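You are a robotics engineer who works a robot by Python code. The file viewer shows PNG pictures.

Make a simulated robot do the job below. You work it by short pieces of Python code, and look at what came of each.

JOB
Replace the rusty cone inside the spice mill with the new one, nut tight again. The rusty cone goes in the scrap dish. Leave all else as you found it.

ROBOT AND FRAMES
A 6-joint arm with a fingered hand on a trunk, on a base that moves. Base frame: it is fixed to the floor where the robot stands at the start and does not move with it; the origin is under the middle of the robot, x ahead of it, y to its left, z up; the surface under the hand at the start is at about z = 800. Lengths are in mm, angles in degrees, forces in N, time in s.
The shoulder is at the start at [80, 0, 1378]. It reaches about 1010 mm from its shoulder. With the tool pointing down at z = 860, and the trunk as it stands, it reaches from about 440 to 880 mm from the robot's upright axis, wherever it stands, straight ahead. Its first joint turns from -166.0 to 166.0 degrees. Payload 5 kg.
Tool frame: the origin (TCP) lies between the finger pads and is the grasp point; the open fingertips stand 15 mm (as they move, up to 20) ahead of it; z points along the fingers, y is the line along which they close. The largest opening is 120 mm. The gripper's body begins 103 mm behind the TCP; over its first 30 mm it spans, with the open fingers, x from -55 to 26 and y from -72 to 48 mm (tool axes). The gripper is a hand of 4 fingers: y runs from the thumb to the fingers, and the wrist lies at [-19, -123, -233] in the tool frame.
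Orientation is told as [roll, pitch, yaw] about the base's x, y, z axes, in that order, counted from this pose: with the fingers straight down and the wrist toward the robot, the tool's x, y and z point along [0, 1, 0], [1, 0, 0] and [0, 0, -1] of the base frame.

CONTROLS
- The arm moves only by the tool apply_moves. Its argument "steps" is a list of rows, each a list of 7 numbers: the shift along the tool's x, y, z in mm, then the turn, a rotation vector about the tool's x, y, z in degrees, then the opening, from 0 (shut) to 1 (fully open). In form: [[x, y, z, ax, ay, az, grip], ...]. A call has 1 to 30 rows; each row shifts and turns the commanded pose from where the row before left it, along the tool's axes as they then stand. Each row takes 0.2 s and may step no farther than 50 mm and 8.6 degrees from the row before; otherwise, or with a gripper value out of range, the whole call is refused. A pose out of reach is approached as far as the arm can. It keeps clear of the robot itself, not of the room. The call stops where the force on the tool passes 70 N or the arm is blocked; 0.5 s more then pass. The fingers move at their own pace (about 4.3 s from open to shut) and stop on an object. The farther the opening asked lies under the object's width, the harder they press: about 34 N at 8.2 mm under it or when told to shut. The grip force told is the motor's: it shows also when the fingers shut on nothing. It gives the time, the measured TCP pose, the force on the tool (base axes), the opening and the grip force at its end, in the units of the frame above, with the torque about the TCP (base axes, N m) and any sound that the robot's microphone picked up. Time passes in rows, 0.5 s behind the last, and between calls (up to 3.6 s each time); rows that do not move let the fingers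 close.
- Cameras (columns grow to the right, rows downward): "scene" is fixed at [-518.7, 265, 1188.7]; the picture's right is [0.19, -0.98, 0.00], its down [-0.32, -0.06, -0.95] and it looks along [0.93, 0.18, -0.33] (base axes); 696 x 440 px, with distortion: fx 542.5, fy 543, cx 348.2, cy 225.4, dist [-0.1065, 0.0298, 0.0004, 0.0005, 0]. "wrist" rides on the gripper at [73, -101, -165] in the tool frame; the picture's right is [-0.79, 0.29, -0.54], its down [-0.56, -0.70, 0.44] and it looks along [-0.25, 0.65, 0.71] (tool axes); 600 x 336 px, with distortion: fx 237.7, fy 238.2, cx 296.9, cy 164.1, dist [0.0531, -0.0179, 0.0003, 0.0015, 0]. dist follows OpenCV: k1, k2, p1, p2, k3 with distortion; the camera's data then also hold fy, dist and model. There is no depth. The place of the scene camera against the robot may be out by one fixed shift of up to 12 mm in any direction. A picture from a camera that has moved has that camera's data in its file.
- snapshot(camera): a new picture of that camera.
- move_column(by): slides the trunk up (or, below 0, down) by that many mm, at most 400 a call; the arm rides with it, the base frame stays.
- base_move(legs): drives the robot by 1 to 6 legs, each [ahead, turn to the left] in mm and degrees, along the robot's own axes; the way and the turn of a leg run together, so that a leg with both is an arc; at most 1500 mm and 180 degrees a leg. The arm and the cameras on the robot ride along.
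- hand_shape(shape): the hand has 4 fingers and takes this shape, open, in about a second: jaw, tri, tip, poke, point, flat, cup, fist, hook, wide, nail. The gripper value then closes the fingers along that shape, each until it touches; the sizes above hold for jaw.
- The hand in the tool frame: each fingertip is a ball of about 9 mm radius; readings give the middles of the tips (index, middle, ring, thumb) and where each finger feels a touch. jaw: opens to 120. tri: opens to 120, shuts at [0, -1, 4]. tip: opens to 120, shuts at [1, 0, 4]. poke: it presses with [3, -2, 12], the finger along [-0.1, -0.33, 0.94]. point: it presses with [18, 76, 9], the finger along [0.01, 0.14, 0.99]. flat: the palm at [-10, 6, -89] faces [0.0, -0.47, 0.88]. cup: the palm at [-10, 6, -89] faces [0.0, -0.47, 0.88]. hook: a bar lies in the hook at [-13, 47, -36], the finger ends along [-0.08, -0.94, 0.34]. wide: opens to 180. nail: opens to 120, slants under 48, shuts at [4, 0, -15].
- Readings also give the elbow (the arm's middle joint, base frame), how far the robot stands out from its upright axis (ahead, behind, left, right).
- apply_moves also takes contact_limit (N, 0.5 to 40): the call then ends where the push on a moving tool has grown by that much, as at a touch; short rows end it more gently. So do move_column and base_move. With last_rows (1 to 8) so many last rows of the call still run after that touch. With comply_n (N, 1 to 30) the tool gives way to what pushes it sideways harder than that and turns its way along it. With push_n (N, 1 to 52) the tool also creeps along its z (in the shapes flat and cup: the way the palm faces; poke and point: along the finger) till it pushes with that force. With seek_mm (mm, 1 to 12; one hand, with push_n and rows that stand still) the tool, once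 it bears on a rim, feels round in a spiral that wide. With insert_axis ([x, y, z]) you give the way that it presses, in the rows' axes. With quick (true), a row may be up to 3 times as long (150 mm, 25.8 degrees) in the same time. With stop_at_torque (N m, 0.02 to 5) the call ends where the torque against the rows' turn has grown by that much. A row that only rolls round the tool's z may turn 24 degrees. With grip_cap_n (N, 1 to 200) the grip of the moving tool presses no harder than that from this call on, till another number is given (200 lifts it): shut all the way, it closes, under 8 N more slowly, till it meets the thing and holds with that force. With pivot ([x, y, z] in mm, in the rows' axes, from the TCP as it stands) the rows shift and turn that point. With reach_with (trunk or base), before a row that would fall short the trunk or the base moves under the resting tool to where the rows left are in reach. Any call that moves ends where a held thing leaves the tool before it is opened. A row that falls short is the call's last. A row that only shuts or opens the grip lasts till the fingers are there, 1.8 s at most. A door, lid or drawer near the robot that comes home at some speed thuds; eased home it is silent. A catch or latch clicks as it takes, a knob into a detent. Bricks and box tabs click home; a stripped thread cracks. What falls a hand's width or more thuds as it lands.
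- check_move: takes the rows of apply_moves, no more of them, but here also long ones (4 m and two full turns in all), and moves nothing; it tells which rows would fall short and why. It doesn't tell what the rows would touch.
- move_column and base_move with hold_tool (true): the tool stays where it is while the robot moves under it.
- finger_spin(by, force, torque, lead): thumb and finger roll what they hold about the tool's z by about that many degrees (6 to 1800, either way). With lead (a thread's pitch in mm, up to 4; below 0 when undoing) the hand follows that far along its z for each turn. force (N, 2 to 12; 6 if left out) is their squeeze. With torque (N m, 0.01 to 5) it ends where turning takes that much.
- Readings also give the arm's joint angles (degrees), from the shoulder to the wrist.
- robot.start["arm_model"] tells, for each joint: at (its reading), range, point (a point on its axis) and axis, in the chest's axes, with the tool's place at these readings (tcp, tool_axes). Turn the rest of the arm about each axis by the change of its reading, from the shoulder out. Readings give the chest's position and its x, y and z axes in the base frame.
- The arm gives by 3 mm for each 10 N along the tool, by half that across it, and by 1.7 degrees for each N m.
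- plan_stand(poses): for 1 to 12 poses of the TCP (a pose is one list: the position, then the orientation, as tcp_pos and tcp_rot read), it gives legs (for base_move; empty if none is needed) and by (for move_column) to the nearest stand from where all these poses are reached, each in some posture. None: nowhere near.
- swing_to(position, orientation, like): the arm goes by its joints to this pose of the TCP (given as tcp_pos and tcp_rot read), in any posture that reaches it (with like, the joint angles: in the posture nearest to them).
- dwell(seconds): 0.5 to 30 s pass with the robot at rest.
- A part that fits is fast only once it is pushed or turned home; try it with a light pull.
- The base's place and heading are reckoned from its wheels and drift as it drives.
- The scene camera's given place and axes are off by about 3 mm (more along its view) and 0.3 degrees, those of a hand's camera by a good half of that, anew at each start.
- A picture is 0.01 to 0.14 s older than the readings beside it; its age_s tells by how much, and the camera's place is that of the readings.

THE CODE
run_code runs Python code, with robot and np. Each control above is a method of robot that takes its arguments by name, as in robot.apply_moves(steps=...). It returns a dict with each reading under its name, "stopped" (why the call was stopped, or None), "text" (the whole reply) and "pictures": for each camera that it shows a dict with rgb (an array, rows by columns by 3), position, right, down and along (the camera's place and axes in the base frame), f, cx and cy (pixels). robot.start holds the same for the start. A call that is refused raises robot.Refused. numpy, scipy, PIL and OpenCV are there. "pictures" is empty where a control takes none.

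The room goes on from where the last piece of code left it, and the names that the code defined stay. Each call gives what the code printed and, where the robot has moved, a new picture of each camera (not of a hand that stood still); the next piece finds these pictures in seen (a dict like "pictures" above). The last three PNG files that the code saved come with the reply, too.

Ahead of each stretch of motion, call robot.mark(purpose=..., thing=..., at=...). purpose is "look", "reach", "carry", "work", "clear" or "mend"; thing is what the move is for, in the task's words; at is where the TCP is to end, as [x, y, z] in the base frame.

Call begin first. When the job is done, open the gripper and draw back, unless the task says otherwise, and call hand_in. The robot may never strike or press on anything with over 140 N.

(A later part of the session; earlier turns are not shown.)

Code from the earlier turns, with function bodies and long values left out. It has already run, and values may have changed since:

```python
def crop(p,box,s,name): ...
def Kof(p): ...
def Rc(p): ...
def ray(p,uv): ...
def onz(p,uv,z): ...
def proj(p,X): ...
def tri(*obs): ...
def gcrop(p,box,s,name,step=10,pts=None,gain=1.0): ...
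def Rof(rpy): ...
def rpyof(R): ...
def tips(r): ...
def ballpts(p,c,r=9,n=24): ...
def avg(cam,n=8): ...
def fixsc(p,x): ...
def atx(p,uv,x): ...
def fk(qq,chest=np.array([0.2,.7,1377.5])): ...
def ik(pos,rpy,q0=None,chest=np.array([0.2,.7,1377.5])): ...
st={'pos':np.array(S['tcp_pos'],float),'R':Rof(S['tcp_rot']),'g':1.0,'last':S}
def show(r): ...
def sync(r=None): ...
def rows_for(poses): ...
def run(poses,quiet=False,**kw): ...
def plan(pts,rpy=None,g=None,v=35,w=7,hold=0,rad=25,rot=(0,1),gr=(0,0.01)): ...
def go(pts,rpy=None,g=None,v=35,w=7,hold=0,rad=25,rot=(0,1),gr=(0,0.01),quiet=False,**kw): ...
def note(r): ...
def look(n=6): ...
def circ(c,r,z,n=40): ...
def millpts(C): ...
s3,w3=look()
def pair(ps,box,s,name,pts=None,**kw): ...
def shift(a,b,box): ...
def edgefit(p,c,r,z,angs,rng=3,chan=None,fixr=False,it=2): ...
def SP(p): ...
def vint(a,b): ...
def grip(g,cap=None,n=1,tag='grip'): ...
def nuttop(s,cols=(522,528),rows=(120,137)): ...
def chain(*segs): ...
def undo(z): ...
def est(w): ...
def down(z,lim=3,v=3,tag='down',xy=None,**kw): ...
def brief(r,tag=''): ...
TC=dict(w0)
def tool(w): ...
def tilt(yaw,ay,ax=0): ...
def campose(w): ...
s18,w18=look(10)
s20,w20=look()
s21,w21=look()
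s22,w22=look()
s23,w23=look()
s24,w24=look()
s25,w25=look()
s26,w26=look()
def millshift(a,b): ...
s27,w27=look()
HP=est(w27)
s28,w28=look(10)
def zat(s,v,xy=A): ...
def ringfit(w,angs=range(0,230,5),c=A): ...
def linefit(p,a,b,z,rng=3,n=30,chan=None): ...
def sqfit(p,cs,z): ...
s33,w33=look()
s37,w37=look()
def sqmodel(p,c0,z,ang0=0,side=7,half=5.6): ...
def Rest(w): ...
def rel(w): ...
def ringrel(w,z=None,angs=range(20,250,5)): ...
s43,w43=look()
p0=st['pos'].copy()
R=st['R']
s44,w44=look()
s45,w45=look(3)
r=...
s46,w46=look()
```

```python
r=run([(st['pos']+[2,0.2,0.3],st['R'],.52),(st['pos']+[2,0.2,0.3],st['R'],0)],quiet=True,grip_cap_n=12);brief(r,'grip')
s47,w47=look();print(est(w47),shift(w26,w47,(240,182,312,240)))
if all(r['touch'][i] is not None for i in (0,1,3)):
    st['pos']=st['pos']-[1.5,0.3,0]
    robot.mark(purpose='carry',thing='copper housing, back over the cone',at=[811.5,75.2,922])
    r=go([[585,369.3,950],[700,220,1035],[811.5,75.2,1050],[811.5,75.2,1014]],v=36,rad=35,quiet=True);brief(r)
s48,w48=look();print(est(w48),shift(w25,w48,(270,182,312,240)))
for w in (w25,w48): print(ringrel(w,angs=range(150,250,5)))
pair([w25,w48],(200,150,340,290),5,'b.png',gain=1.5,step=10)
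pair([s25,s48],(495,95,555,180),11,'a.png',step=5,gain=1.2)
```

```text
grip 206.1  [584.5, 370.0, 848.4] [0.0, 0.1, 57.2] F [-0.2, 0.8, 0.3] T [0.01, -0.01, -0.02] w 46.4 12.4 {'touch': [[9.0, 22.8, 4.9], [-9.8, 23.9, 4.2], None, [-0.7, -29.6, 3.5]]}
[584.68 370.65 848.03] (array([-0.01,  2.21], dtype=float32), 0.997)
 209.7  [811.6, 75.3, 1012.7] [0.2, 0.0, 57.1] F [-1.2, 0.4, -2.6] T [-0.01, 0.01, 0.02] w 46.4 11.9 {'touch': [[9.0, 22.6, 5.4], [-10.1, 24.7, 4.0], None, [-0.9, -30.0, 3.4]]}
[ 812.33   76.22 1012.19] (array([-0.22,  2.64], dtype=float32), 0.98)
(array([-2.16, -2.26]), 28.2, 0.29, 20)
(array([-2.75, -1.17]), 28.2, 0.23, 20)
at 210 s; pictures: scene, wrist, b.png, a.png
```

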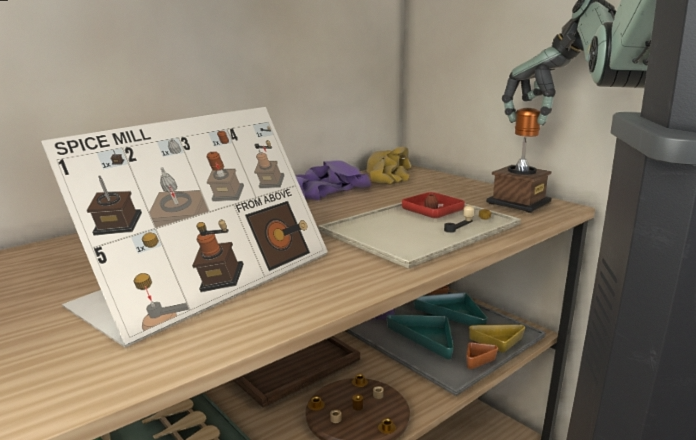

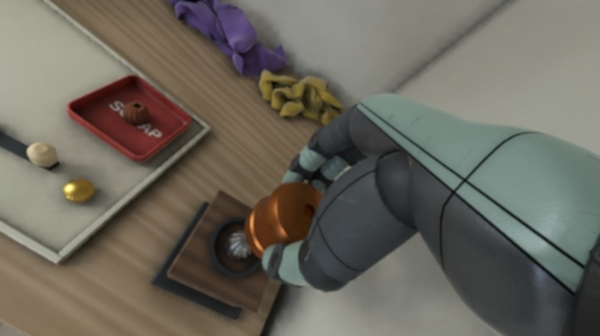

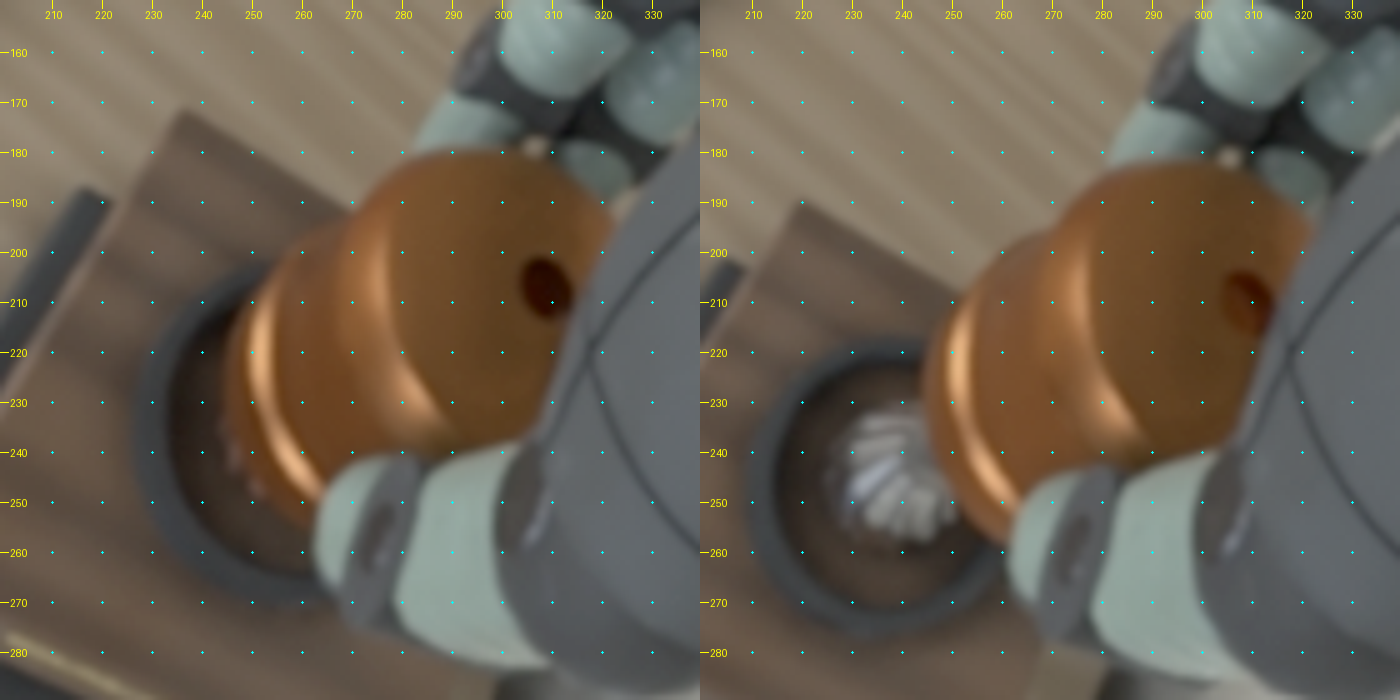

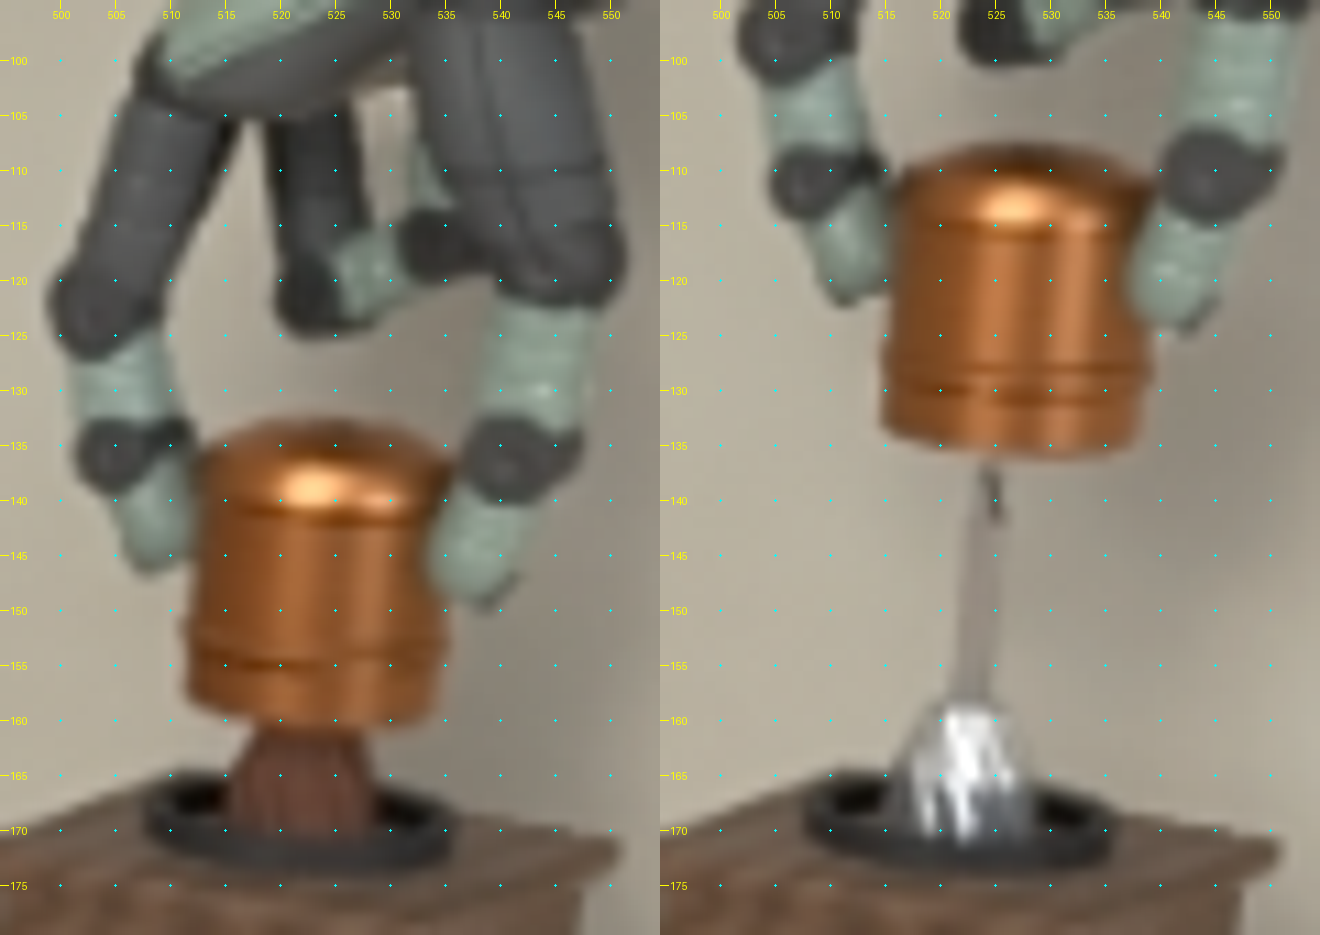

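```python
st['pos'][2]=1012.5
r=go([[*(st['pos'][:2]+[-.7,2.7]),1000],[*(st['pos'][:2]+[-.7,2.7]),960]],v=5,rad=8,quiet=True,contact_limit=4);brief(r)
s49,w49=look();print(st['pos'],est(w49),shift(w25,w49,(270,182,312,240)),ringrel(w49,angs=range(150,250,5)))
def shift2(a,b,box,d):
    b2=dict(f32=np.roll(b['f32'],(-d[1],-d[0]),(0,1)));o,c=shift(a,b2,box);return o+d,c
print(shift2(s25,s49,(509,133,538,157),(0,-3)),shift2(s24,s49,(509,148,538,164),(1,-16)),shift2(s22,s24,(514,144,531,170),(0,0)))
pair([w25,w49],(200,150,340,290),5,'b.png',gain=1.5,step=10)
pair([s25,s49],(495,115,555,180),11,'a.png',step=5,gain=1.2)
```

```text
212.7  [813.2, 79.3, 960.7] [0.1, 0.0, 57.1] F [-0.5, 0.2, -1.5] T [0.02, 0.03, 0.02] w 46.4 12.0 {'touch': [[8.8, 23.7, 5.2], [-10.3, 23.9, 3.8], None, [-1.3, -29.7, 4.2]]}
[810.8  77.9 960. ] [812.54  79.08 961.06] (array([-0.22,  2.65], dtype=float32), 0.99) (array([-1.77, -4.47]), 28.2, 0.43, 20)
(array([ 0.15, -3.6 ]), 0.974) (array([  1.09, -16.41]), 0.948) (array([ 0.17, -0.01]), 0.944)
at 213 s; pictures: scene, wrist, b.png, a.png
```

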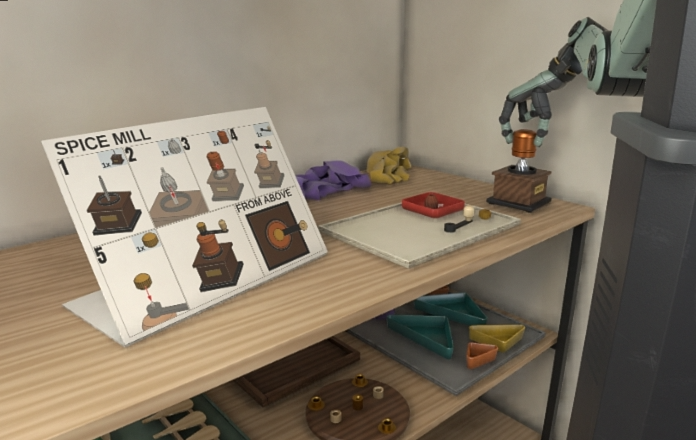

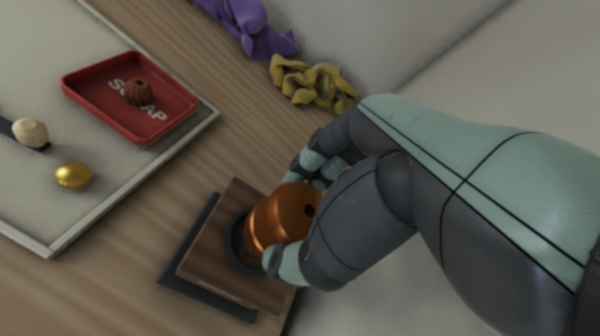

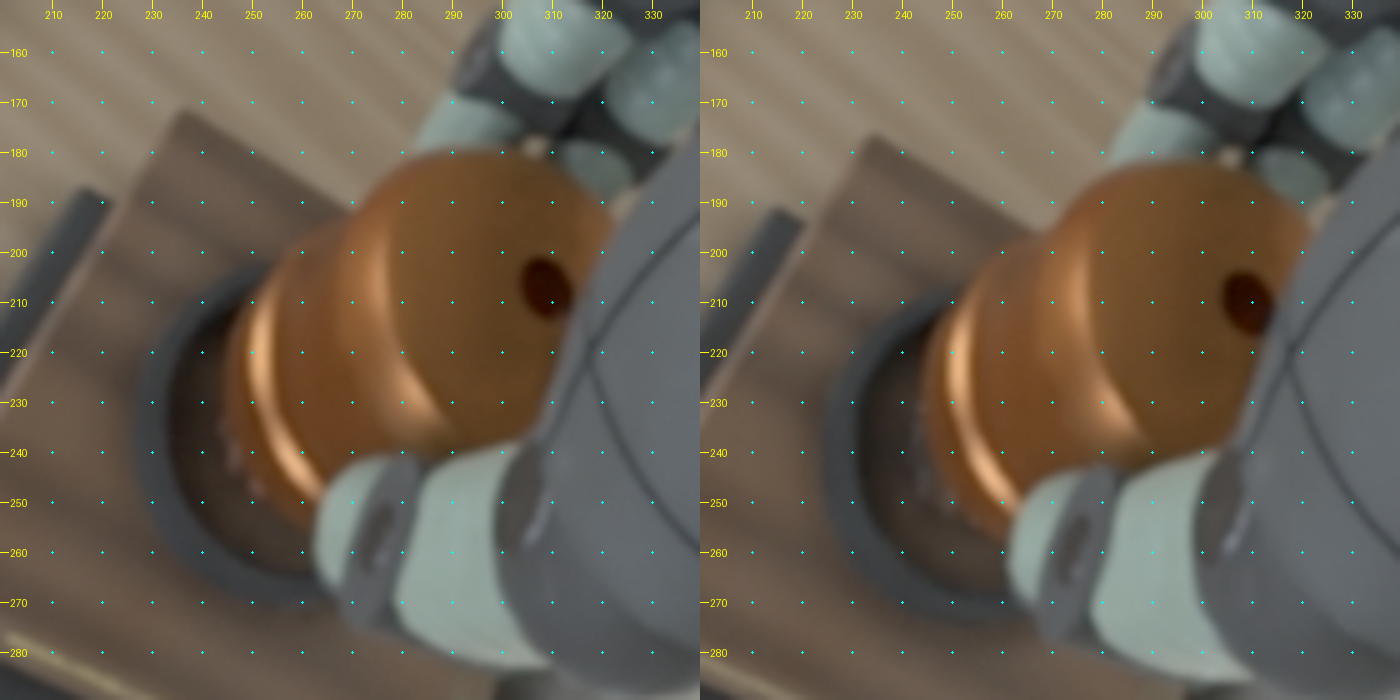

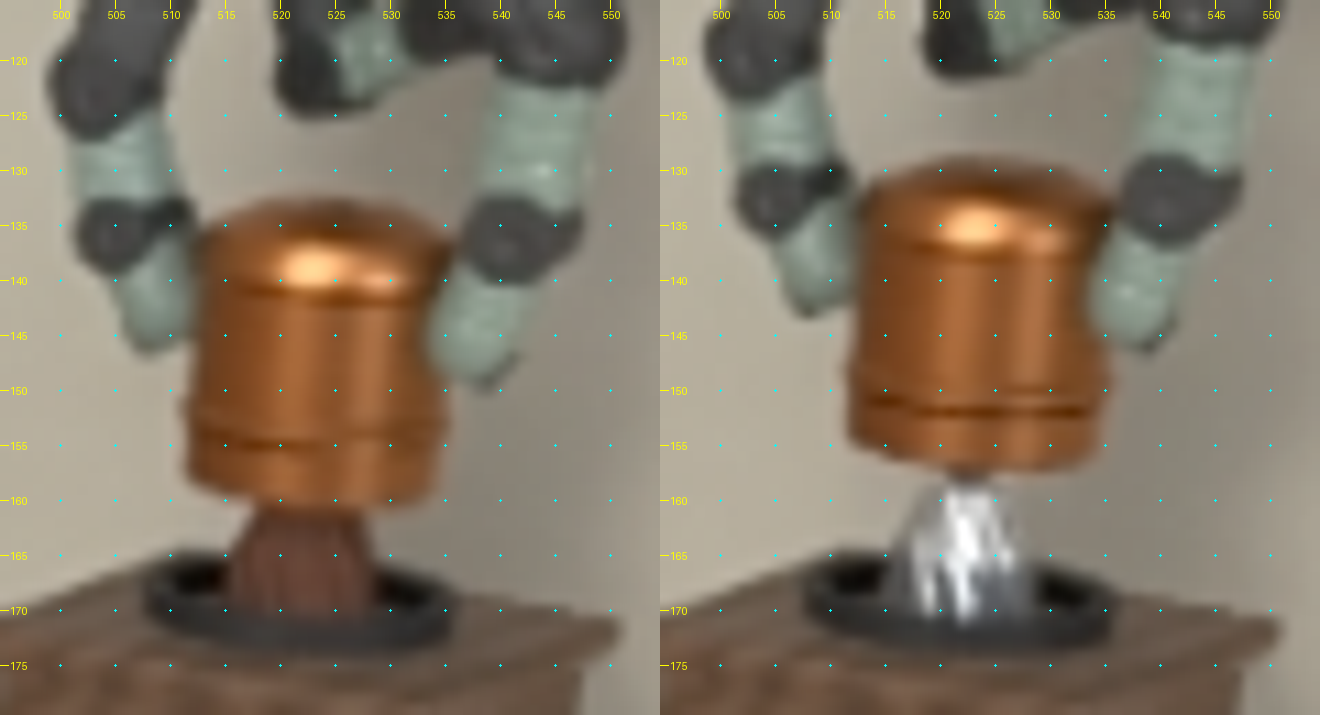

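```python
r=down(915,lim=5,v=3,xy=st['pos'][:2]+[-.3,-.7])
s50,w50=look();print(st['pos'],est(w50),shift(w24,w50,(270,182,312,240)),shift(s24,s50,(509,144,538,170)));millshift(s3,s50)
pair([w24,w50],(220,150,340,290),6,'b.png',gain=1.5,step=10)
pair([s24,s50],(495,125,555,180),12,'a.png',step=5,gain=1.2)
```

```text
down 216.3 stopped in row 16: the force on the tool changed by as much as was ask [811.3, 78.5, 925.1] [0.1, 0.0, 57.1] F [0.7, -0.2, -1.9] T [0.01, 0.05, -0.03] w 45.9 12.0 {'touch': [[9.3, 23.0, 5.3], [-11.9, 23.3, 4.5], None, [-1.8, -30.2, 2.8]]}
[810.57  77.36 925.1 ] [811.52  79.23 925.77] (array([-0.04,  2.82], dtype=float32), 0.978) (array([-0.32, -1.48], dtype=float32), 0.852)
mill shift [(array([-0.01,  0.  ], dtype=float32), 0.999), (array([ 0.04, -0.01], dtype=float32), 0.997), (array([-0.01, -0.05], dtype=float32), 0.997)]
at 216 s; pictures: scene, wrist, b.png, a.png
```

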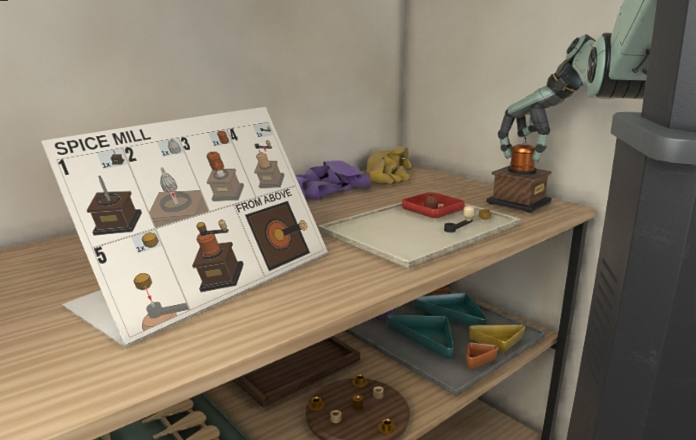

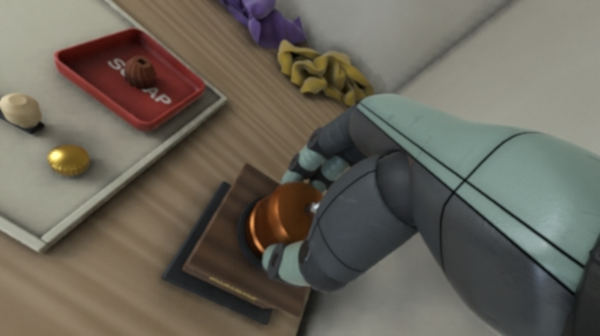

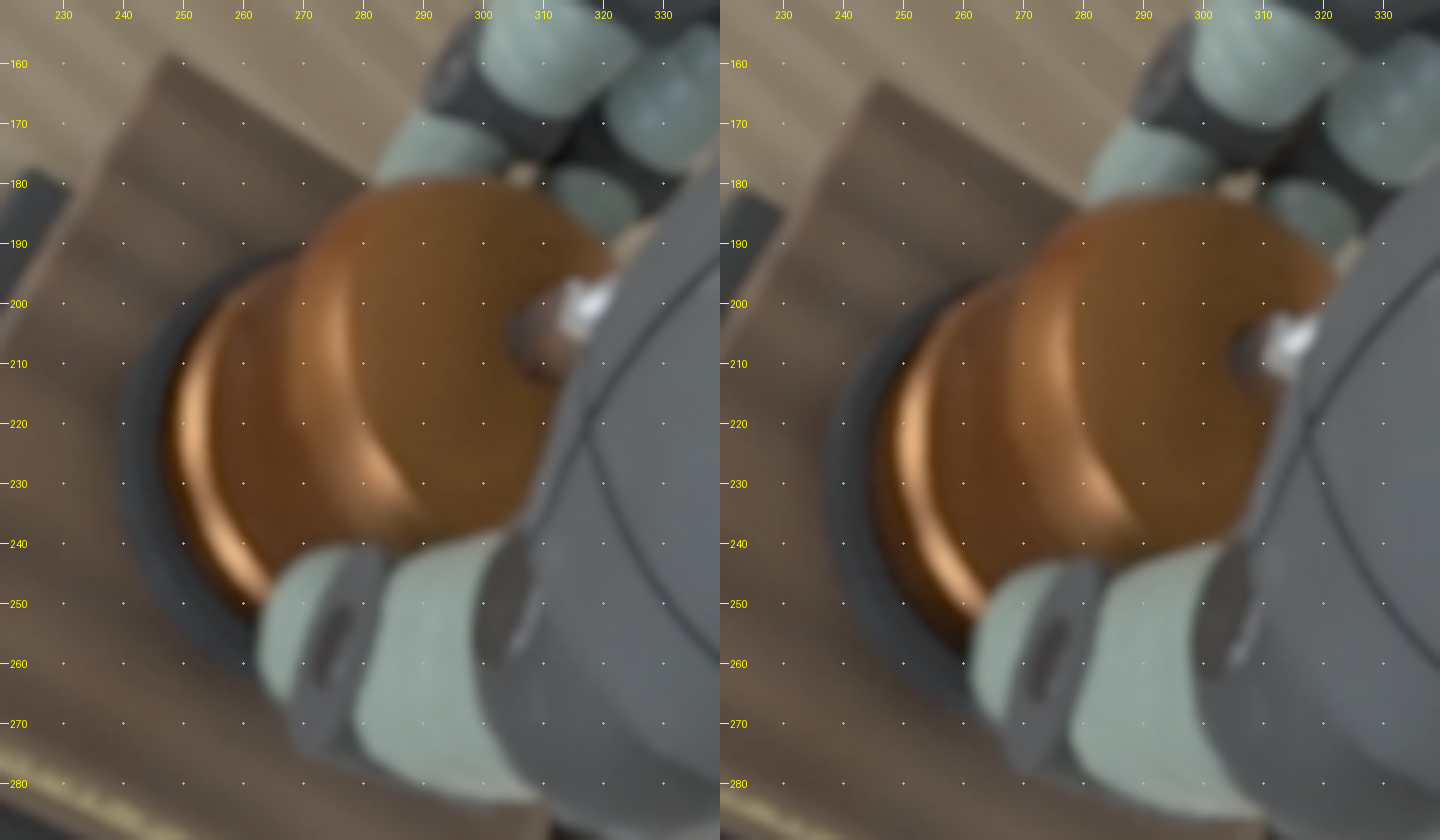

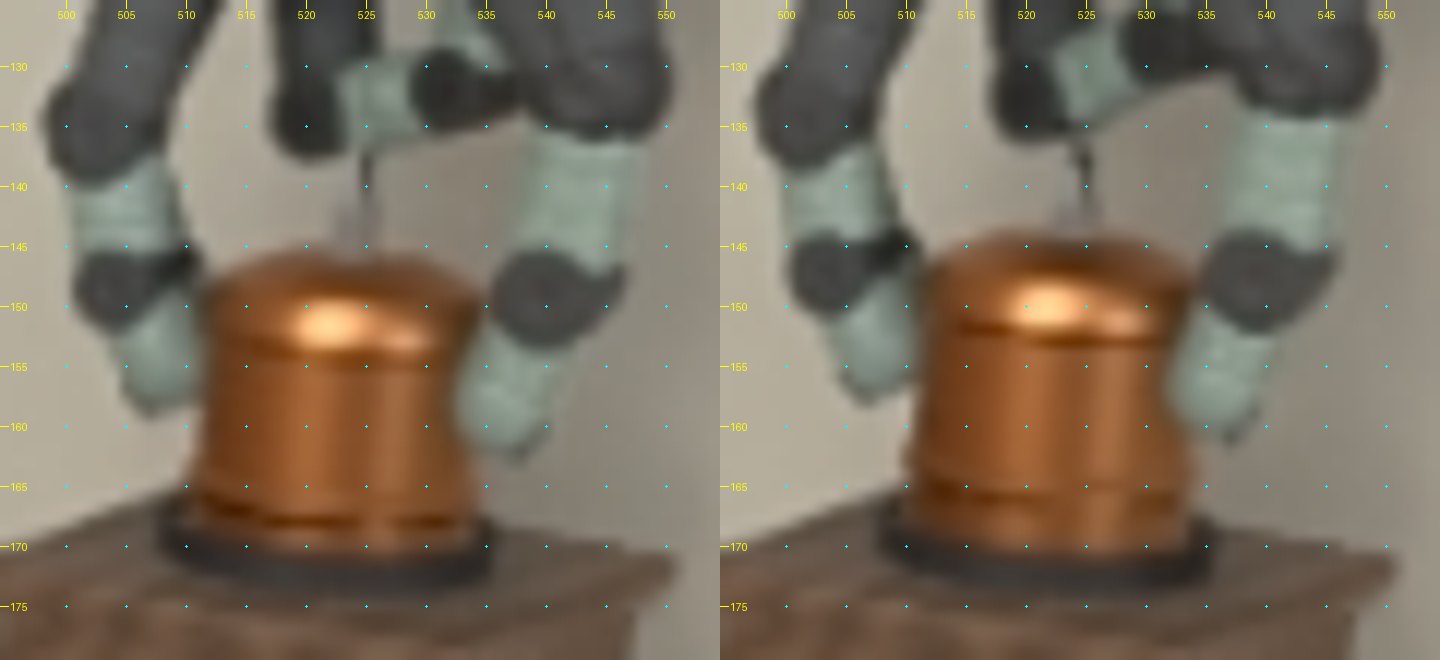

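```python
r=go(st['pos']+[0,-.8,-5.5],v=2,hold=2,quiet=True);brief(r)
s51,w51=look();print(est(w51));d=shift(s24,s51,(509,144,538,170));print(d)
if abs(d[0][1])<.35:
    robot.mark(purpose='clear',thing='copper housing',at=[811,75,1000])
    r=grip(.58)
s52,w52=look();print(est(w52),st['pos'],shift(s23,s52,(509,144,538,170)))
pair([s23,s52],(495,125,555,180),12,'a.png',step=5,gain=1.2)
```

```text
217.7  [811.8, 77.7, 921.0] [-0.1, 0.1, 57.1] F [0.81, 0.48, 2.78] T [0.0, 0.03, -0.02] w 45.9 11.8 {'touch': [[8.8, 23.2, 5.3], [-11.3, 24.2, 5.3], None, [-1.2, -30.0, 2.8]]}
[811.95  77.41 920.97]
(array([-0.08,  0.03], dtype=float32), 0.991)
grip 219.7  [811.8, 77.6, 921.0] [0.0, 0.2, 57.1] F [0.05, 0.01, 0.27] T [0.0, -0.01, -0.03] w 69.5 0.1 {}
[811.57  77.05 920.49] [810.57  76.56 919.6 ] (array([0.48, 0.01], dtype=float32), 0.922)
at 220 s; pictures: scene, wrist, a.png
```

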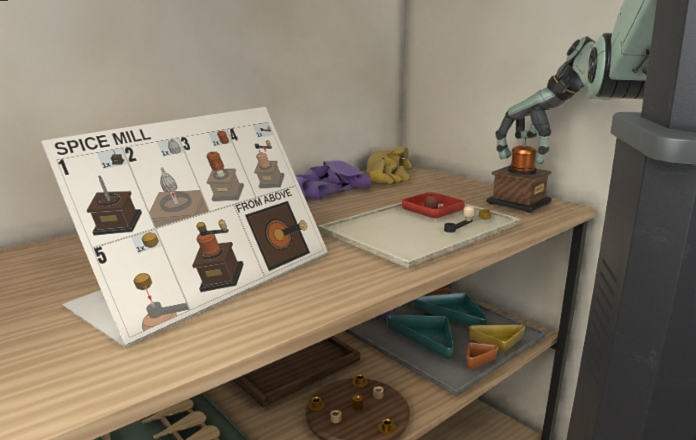

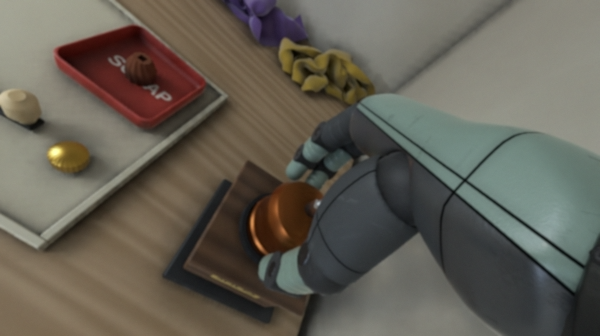

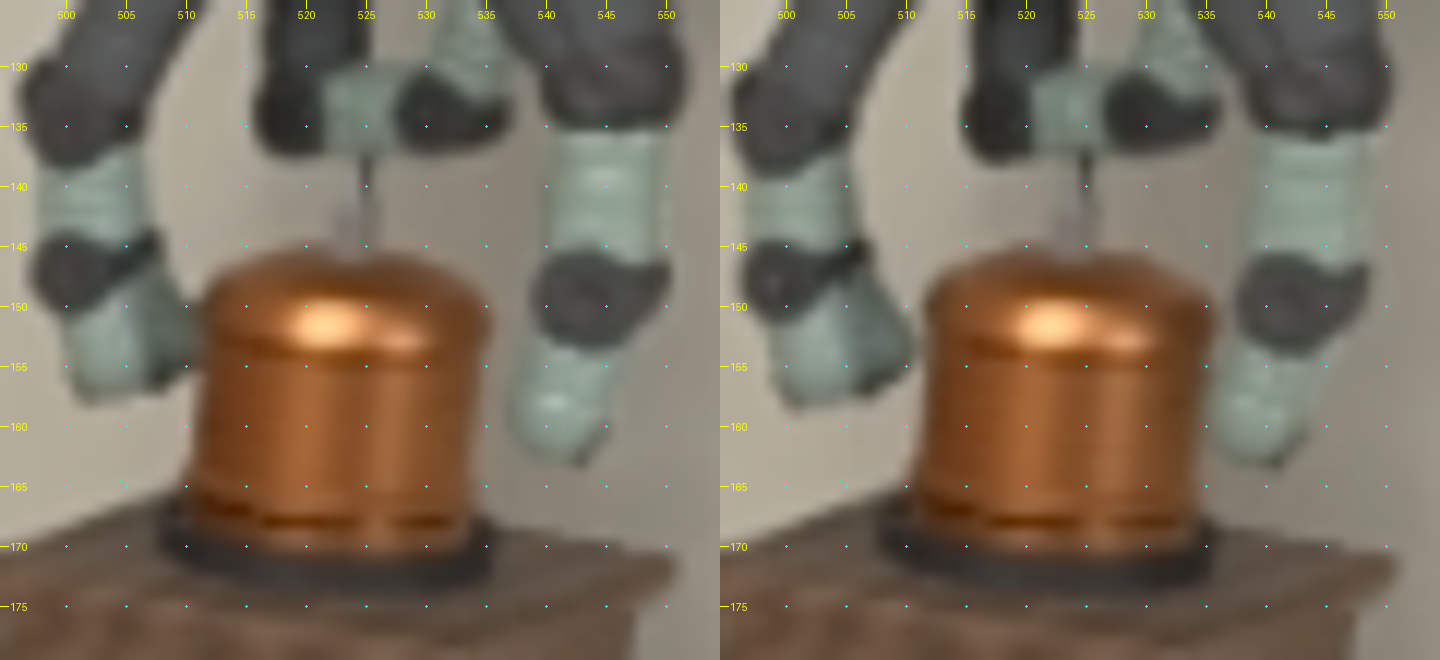

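```python
HUB=onz(w21,(291.2,214.3),822.5);print(HUB,sqmodel(w21,HUB,822.5,-33))
st['pos']=np.array([811.3,76.9,920.3]);st['R']=Rof([0,.1,57.1])
r=go([811.3,76.0,1000],v=28,quiet=True);brief(r)
r=robot.hand_shape(shape='tip');st['g']=1.0;st['last']=r
robot.mark(purpose='reach',thing='crank',at=[557,243.5,824.3])
r=go([[700,150,1000],[557,243.5,915],[557,243.5,850]],[0,0,57],g=.31,v=34,rad=50,quiet=True);brief(r)
s53,w53=look();print(est(w53))
pair([w53],(245,170,385,290),8,'b.png',gain=1.7,step=5)
u=proj(s53,[570,232,830]).astype(int)
pair([s53],(u[0]-30,u[1]-25,u[0]+40,u[1]+25),14,'a.png',step=5,gain=1.1)
pair([w37],(350,265,460,336),10,'c.png',gain=1.5,step=5)
```

```text
[554.63 243.4  822.5 ] (array([555.35, 243.14, -31.42,   6.97,   1.44]), np.float64(0.9))
 221.2  [812.0, 77.5, 999.0] [-0.1, 0.0, 57.0] F [-0.3, -0.1, 0.4] T [0.01, 0.02, 0.0] w 69.6 0.1 {}
 225.3  [555.2, 242.7, 849.5] [0.1, 0.1, 57.1] F [0.4, -0.4, -0.3] T [0.03, 0.0, -0.03] w 35.5 0.2 {}
[555.96 243.34 849.56]
at 225 s; pictures: scene, wrist, b.png, a.png, c.png
```

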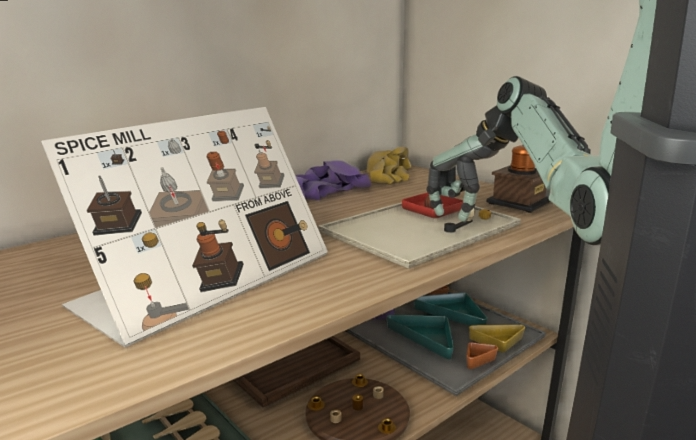

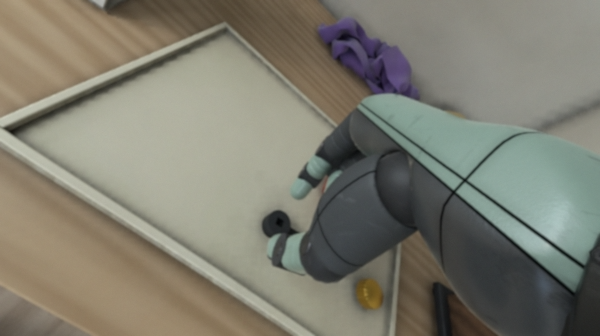

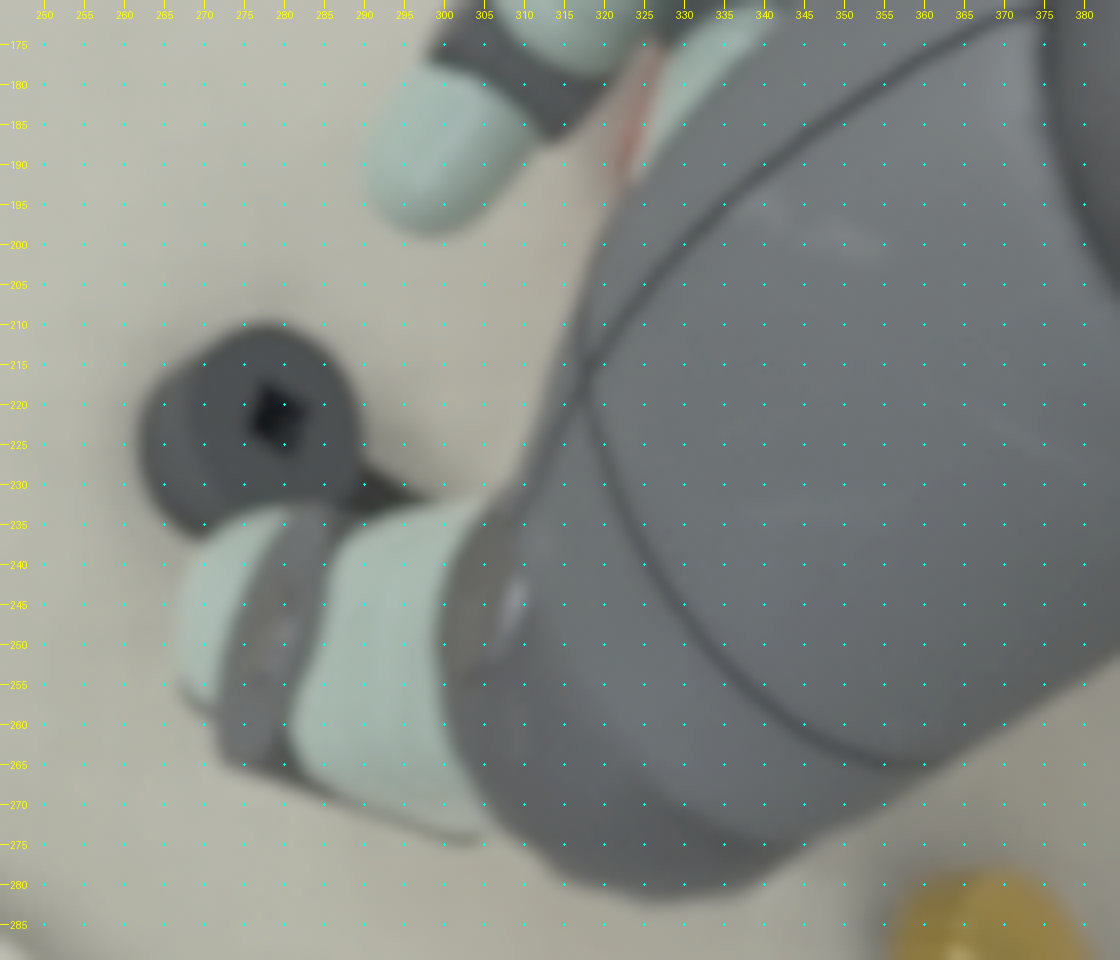

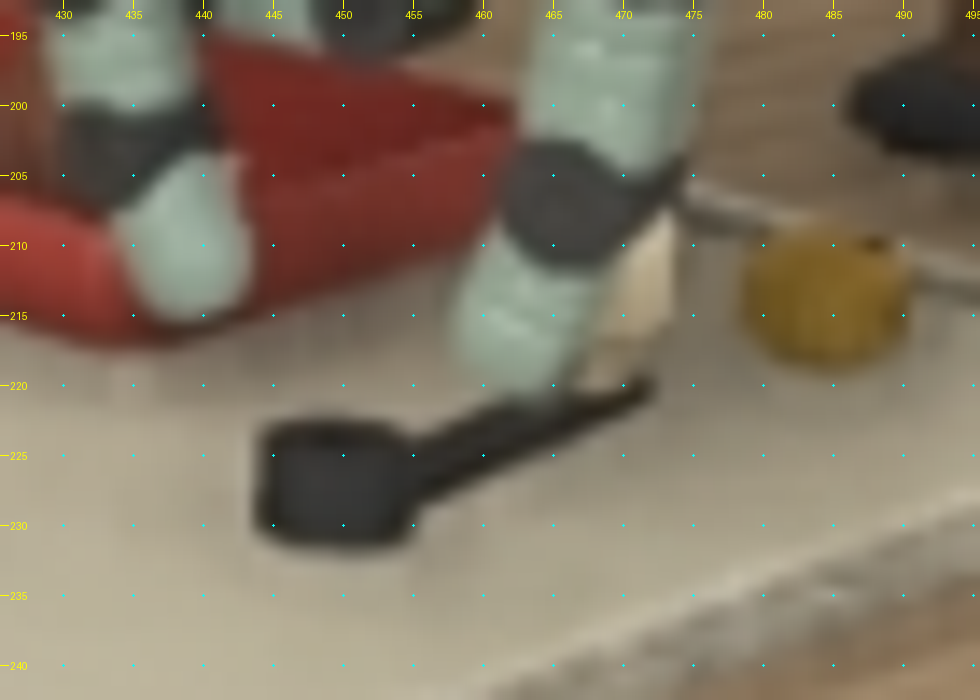

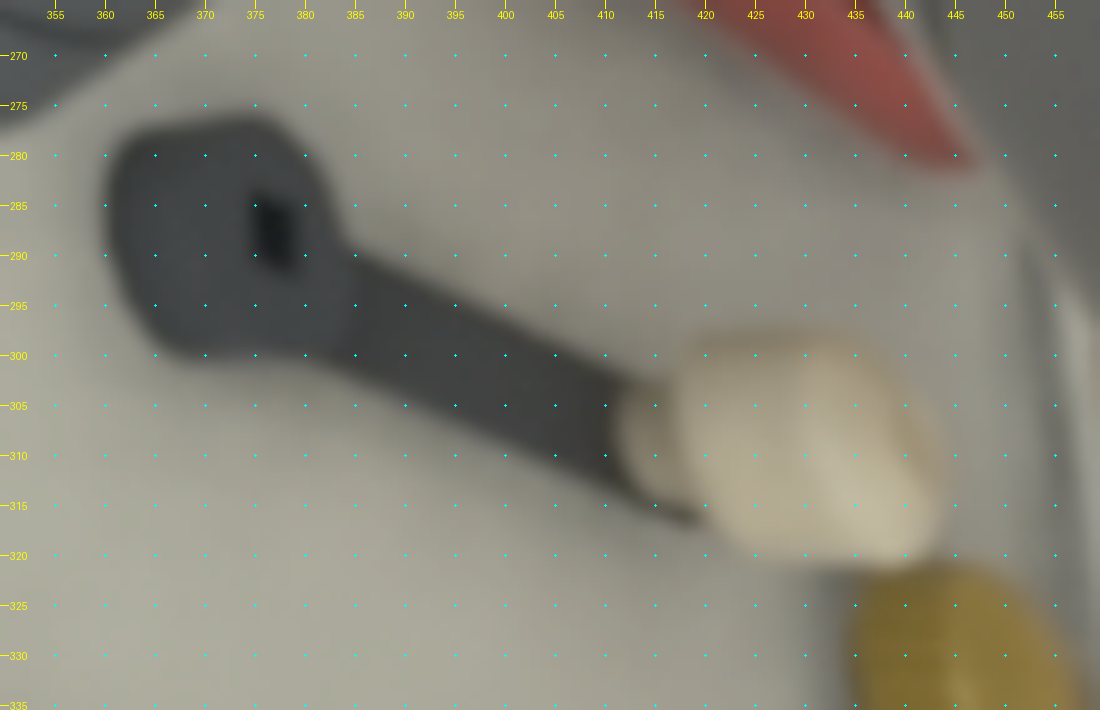

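```python
print(linefit(w37,(386,290),(410,301.3),815),linefit(w37,(384,302),(410,313.5),815))
print('hole',tri((w37,(376.8,287.7)),(w21,(291.5,214.3)),(s53,(449.7,224)),(w53,(279.3,221.8))))
for z in (822.5,821): print(sqmodel(tool(w53),onz(TC,(279.3,221.8),849.5-z),849.5-z),edgefit(tool(w53),onz(TC,(279.3,221.8),849.5-z),12,849.5-z,range(40,200,8)))
print('before',sqmodel(tool(w20),[0,0],-1.5),sqmodel(tool(w18),[0,0],-1.5))
pair([s22],(435,198,495,240),18,'a.png',step=5,gain=1.1)
```

```text
(array([595.67, 224.74], dtype=float32), array([ 0.85, -0.53], dtype=float32), -31.96) (array([585.59, 214.66], dtype=float32), array([ 0.85, -0.53], dtype=float32), -31.71)
hole (array([556.63, 243.96, 821.75]), [1.1, 0.9, 0.9, 1.1])
(array([-0.5 ,  0.52, -1.3 ,  6.85,  1.57]), np.float64(0.56)) (array([-0.39, -0.02]), np.float64(11.96), 0.58, 19)
(array([-1.08,  1.32, -1.31,  6.9 ,  1.58]), np.float64(0.56)) (array([-0.97,  0.79]), np.float64(12.05), 0.57, 20)
before (array([ 0.17, -0.26,  0.87,  6.98,  1.42]), np.float64(0.87)) (array([ 0.01, -0.93,  1.84,  7.03,  1.52]), np.float64(0.72))
at 225 s; pictures: a.png
```

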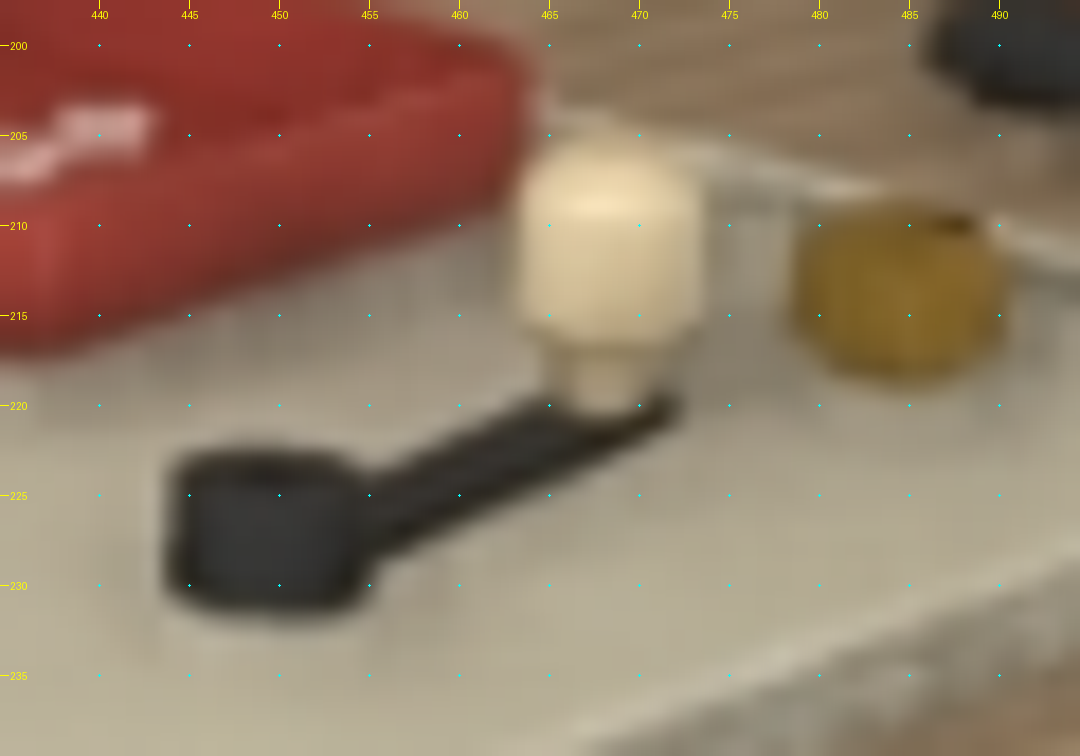

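```python
r=go([558.6,243.5,830],[0,0,58],g=.28,v=10,quiet=True);brief(r)
r=down(821,lim=2,v=1.5)
s54,w54=look();print(est(w54));zt=est(w54)[2]-821.7
print(sqmodel(tool(w54),[0.5,0],zt),edgefit(tool(w54),[0.5,0],12,zt,range(40,200,8)))
pair([w21,w54],(255,180,325,260),10,'b.png',gain=1.7,step=5)
pair([s21,s54],(430,205,480,240),14,'a.png',step=5,gain=1.1)
```

```text
226.5  [556.8, 242.3, 829.5] [0.1, 0.3, 58.1] F [-0.1, -0.2, 0.7] T [-0.02, -0.02, 0.01] w 31.7 0.1 {}
down 228.4 stopped in row 6: the force on the tool changed by as much as was aske [560.2, 244.7, 823.2] [0.1, 0.0, 58.1] F [-0.6, -0.6, 0.4] T [0.02, -0.04, 0.0] w 31.7 0.0 {'touch': [[3.8, 29.1, 15.8], None, None, None]}
[558.94 244.2  823.43]
(array([ 1.17, -1.85, -0.58,  7.1 ,  1.54]), np.float64(0.95)) (array([ 1.53, -1.97]), np.float64(11.89), 0.13, 20)
at 228 s; pictures: scene, wrist, b.png, a.png
```

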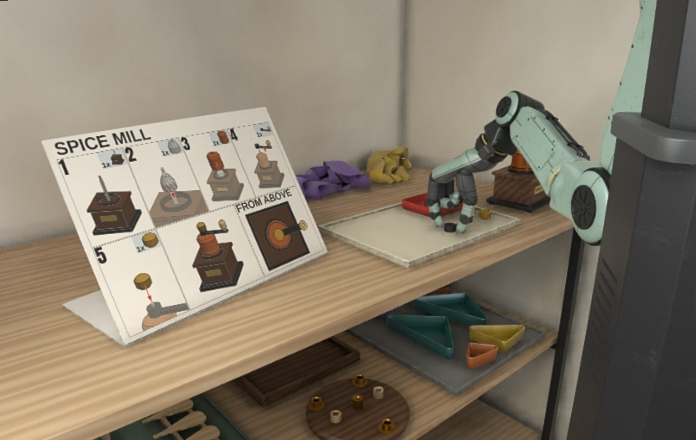

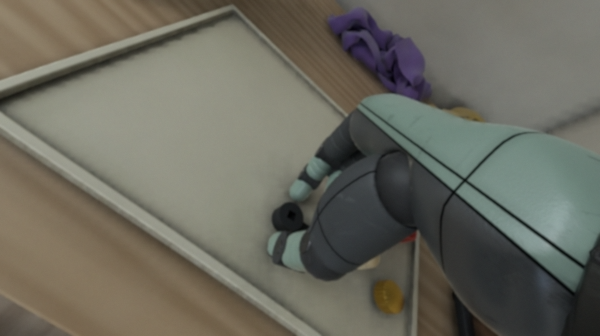

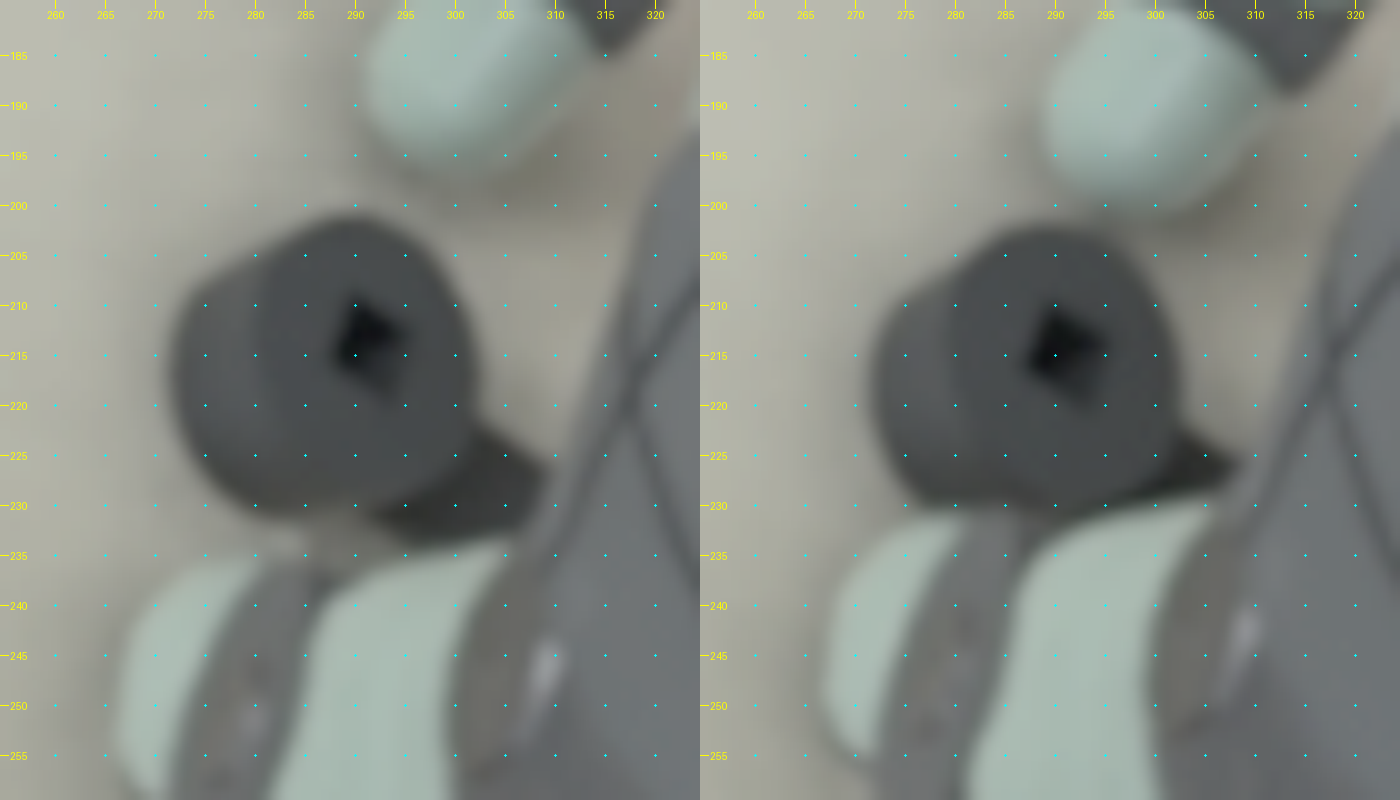

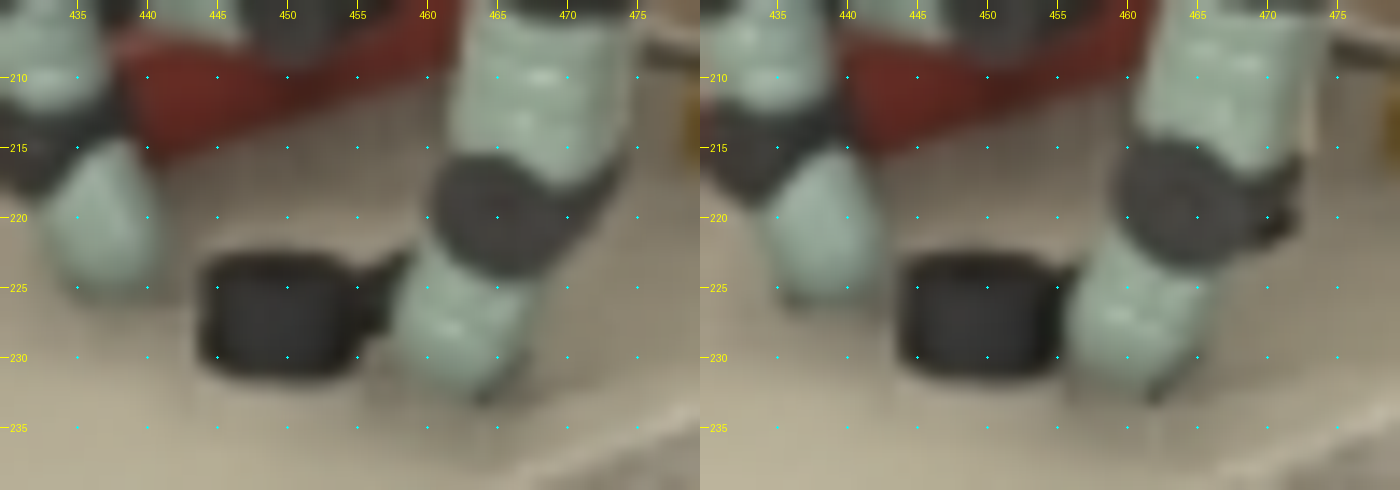

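```python
r=grip(0,22);print(r['fingertips'])
s55,w55=look();print(est(w55),sqmodel(tool(w55),[0.5,0],zt))
robot.mark(purpose='carry',thing='crank, back onto the shaft',at=[813,75,961])
r=go(st['pos']+[0,0,30],v=9,quiet=True);brief(r)
s56,w56=look();print(est(w56),sqmodel(tool(w56),[0.5,0],zt))
pair([w55,w56],(255,180,385,280),6,'b.png',gain=1.7,step=10)
pair([s55,s56],(430,185,485,240),13,'a.png',step=5,gain=1.1)
```

```text
grip 229.7  [560.2, 244.7, 823.0] [0.2, 0.1, 58.1] F [0.33, 0.2, 0.99] T [0.02, -0.03, 0.03] w 15.8 22.3 {'touch': [[0.4, 12.3, 5.5], None, None, [0.7, -13.4, 3.1]]}
[[1.5, 16.5, 5.0], [-12.3, -4.0, -62.1], [-32.0, -7.8, -71.5], [-0.2, -18.9, 3.1]]
[558.9  244.18 823.25] (array([ 0.89, -1.11,  1.1 ,  7.11,  1.49]), np.float64(0.99))
 231.2  [560.3, 245.0, 854.1] [0.2, 0.2, 58.1] F [-0.3, 0.1, -1.0] T [0.04, 0.05, 0.0] w 15.6 22.1 {'touch': [[1.3, 11.2, 5.1], None, None, [1.3, -12.2, 2.7]]}
[559.35 245.69 853.52] (array([ 0.85, -1.18,  0.46,  7.05,  1.48]), np.float64(0.79))
at 231 s; pictures: scene, wrist, b.png, a.png
```

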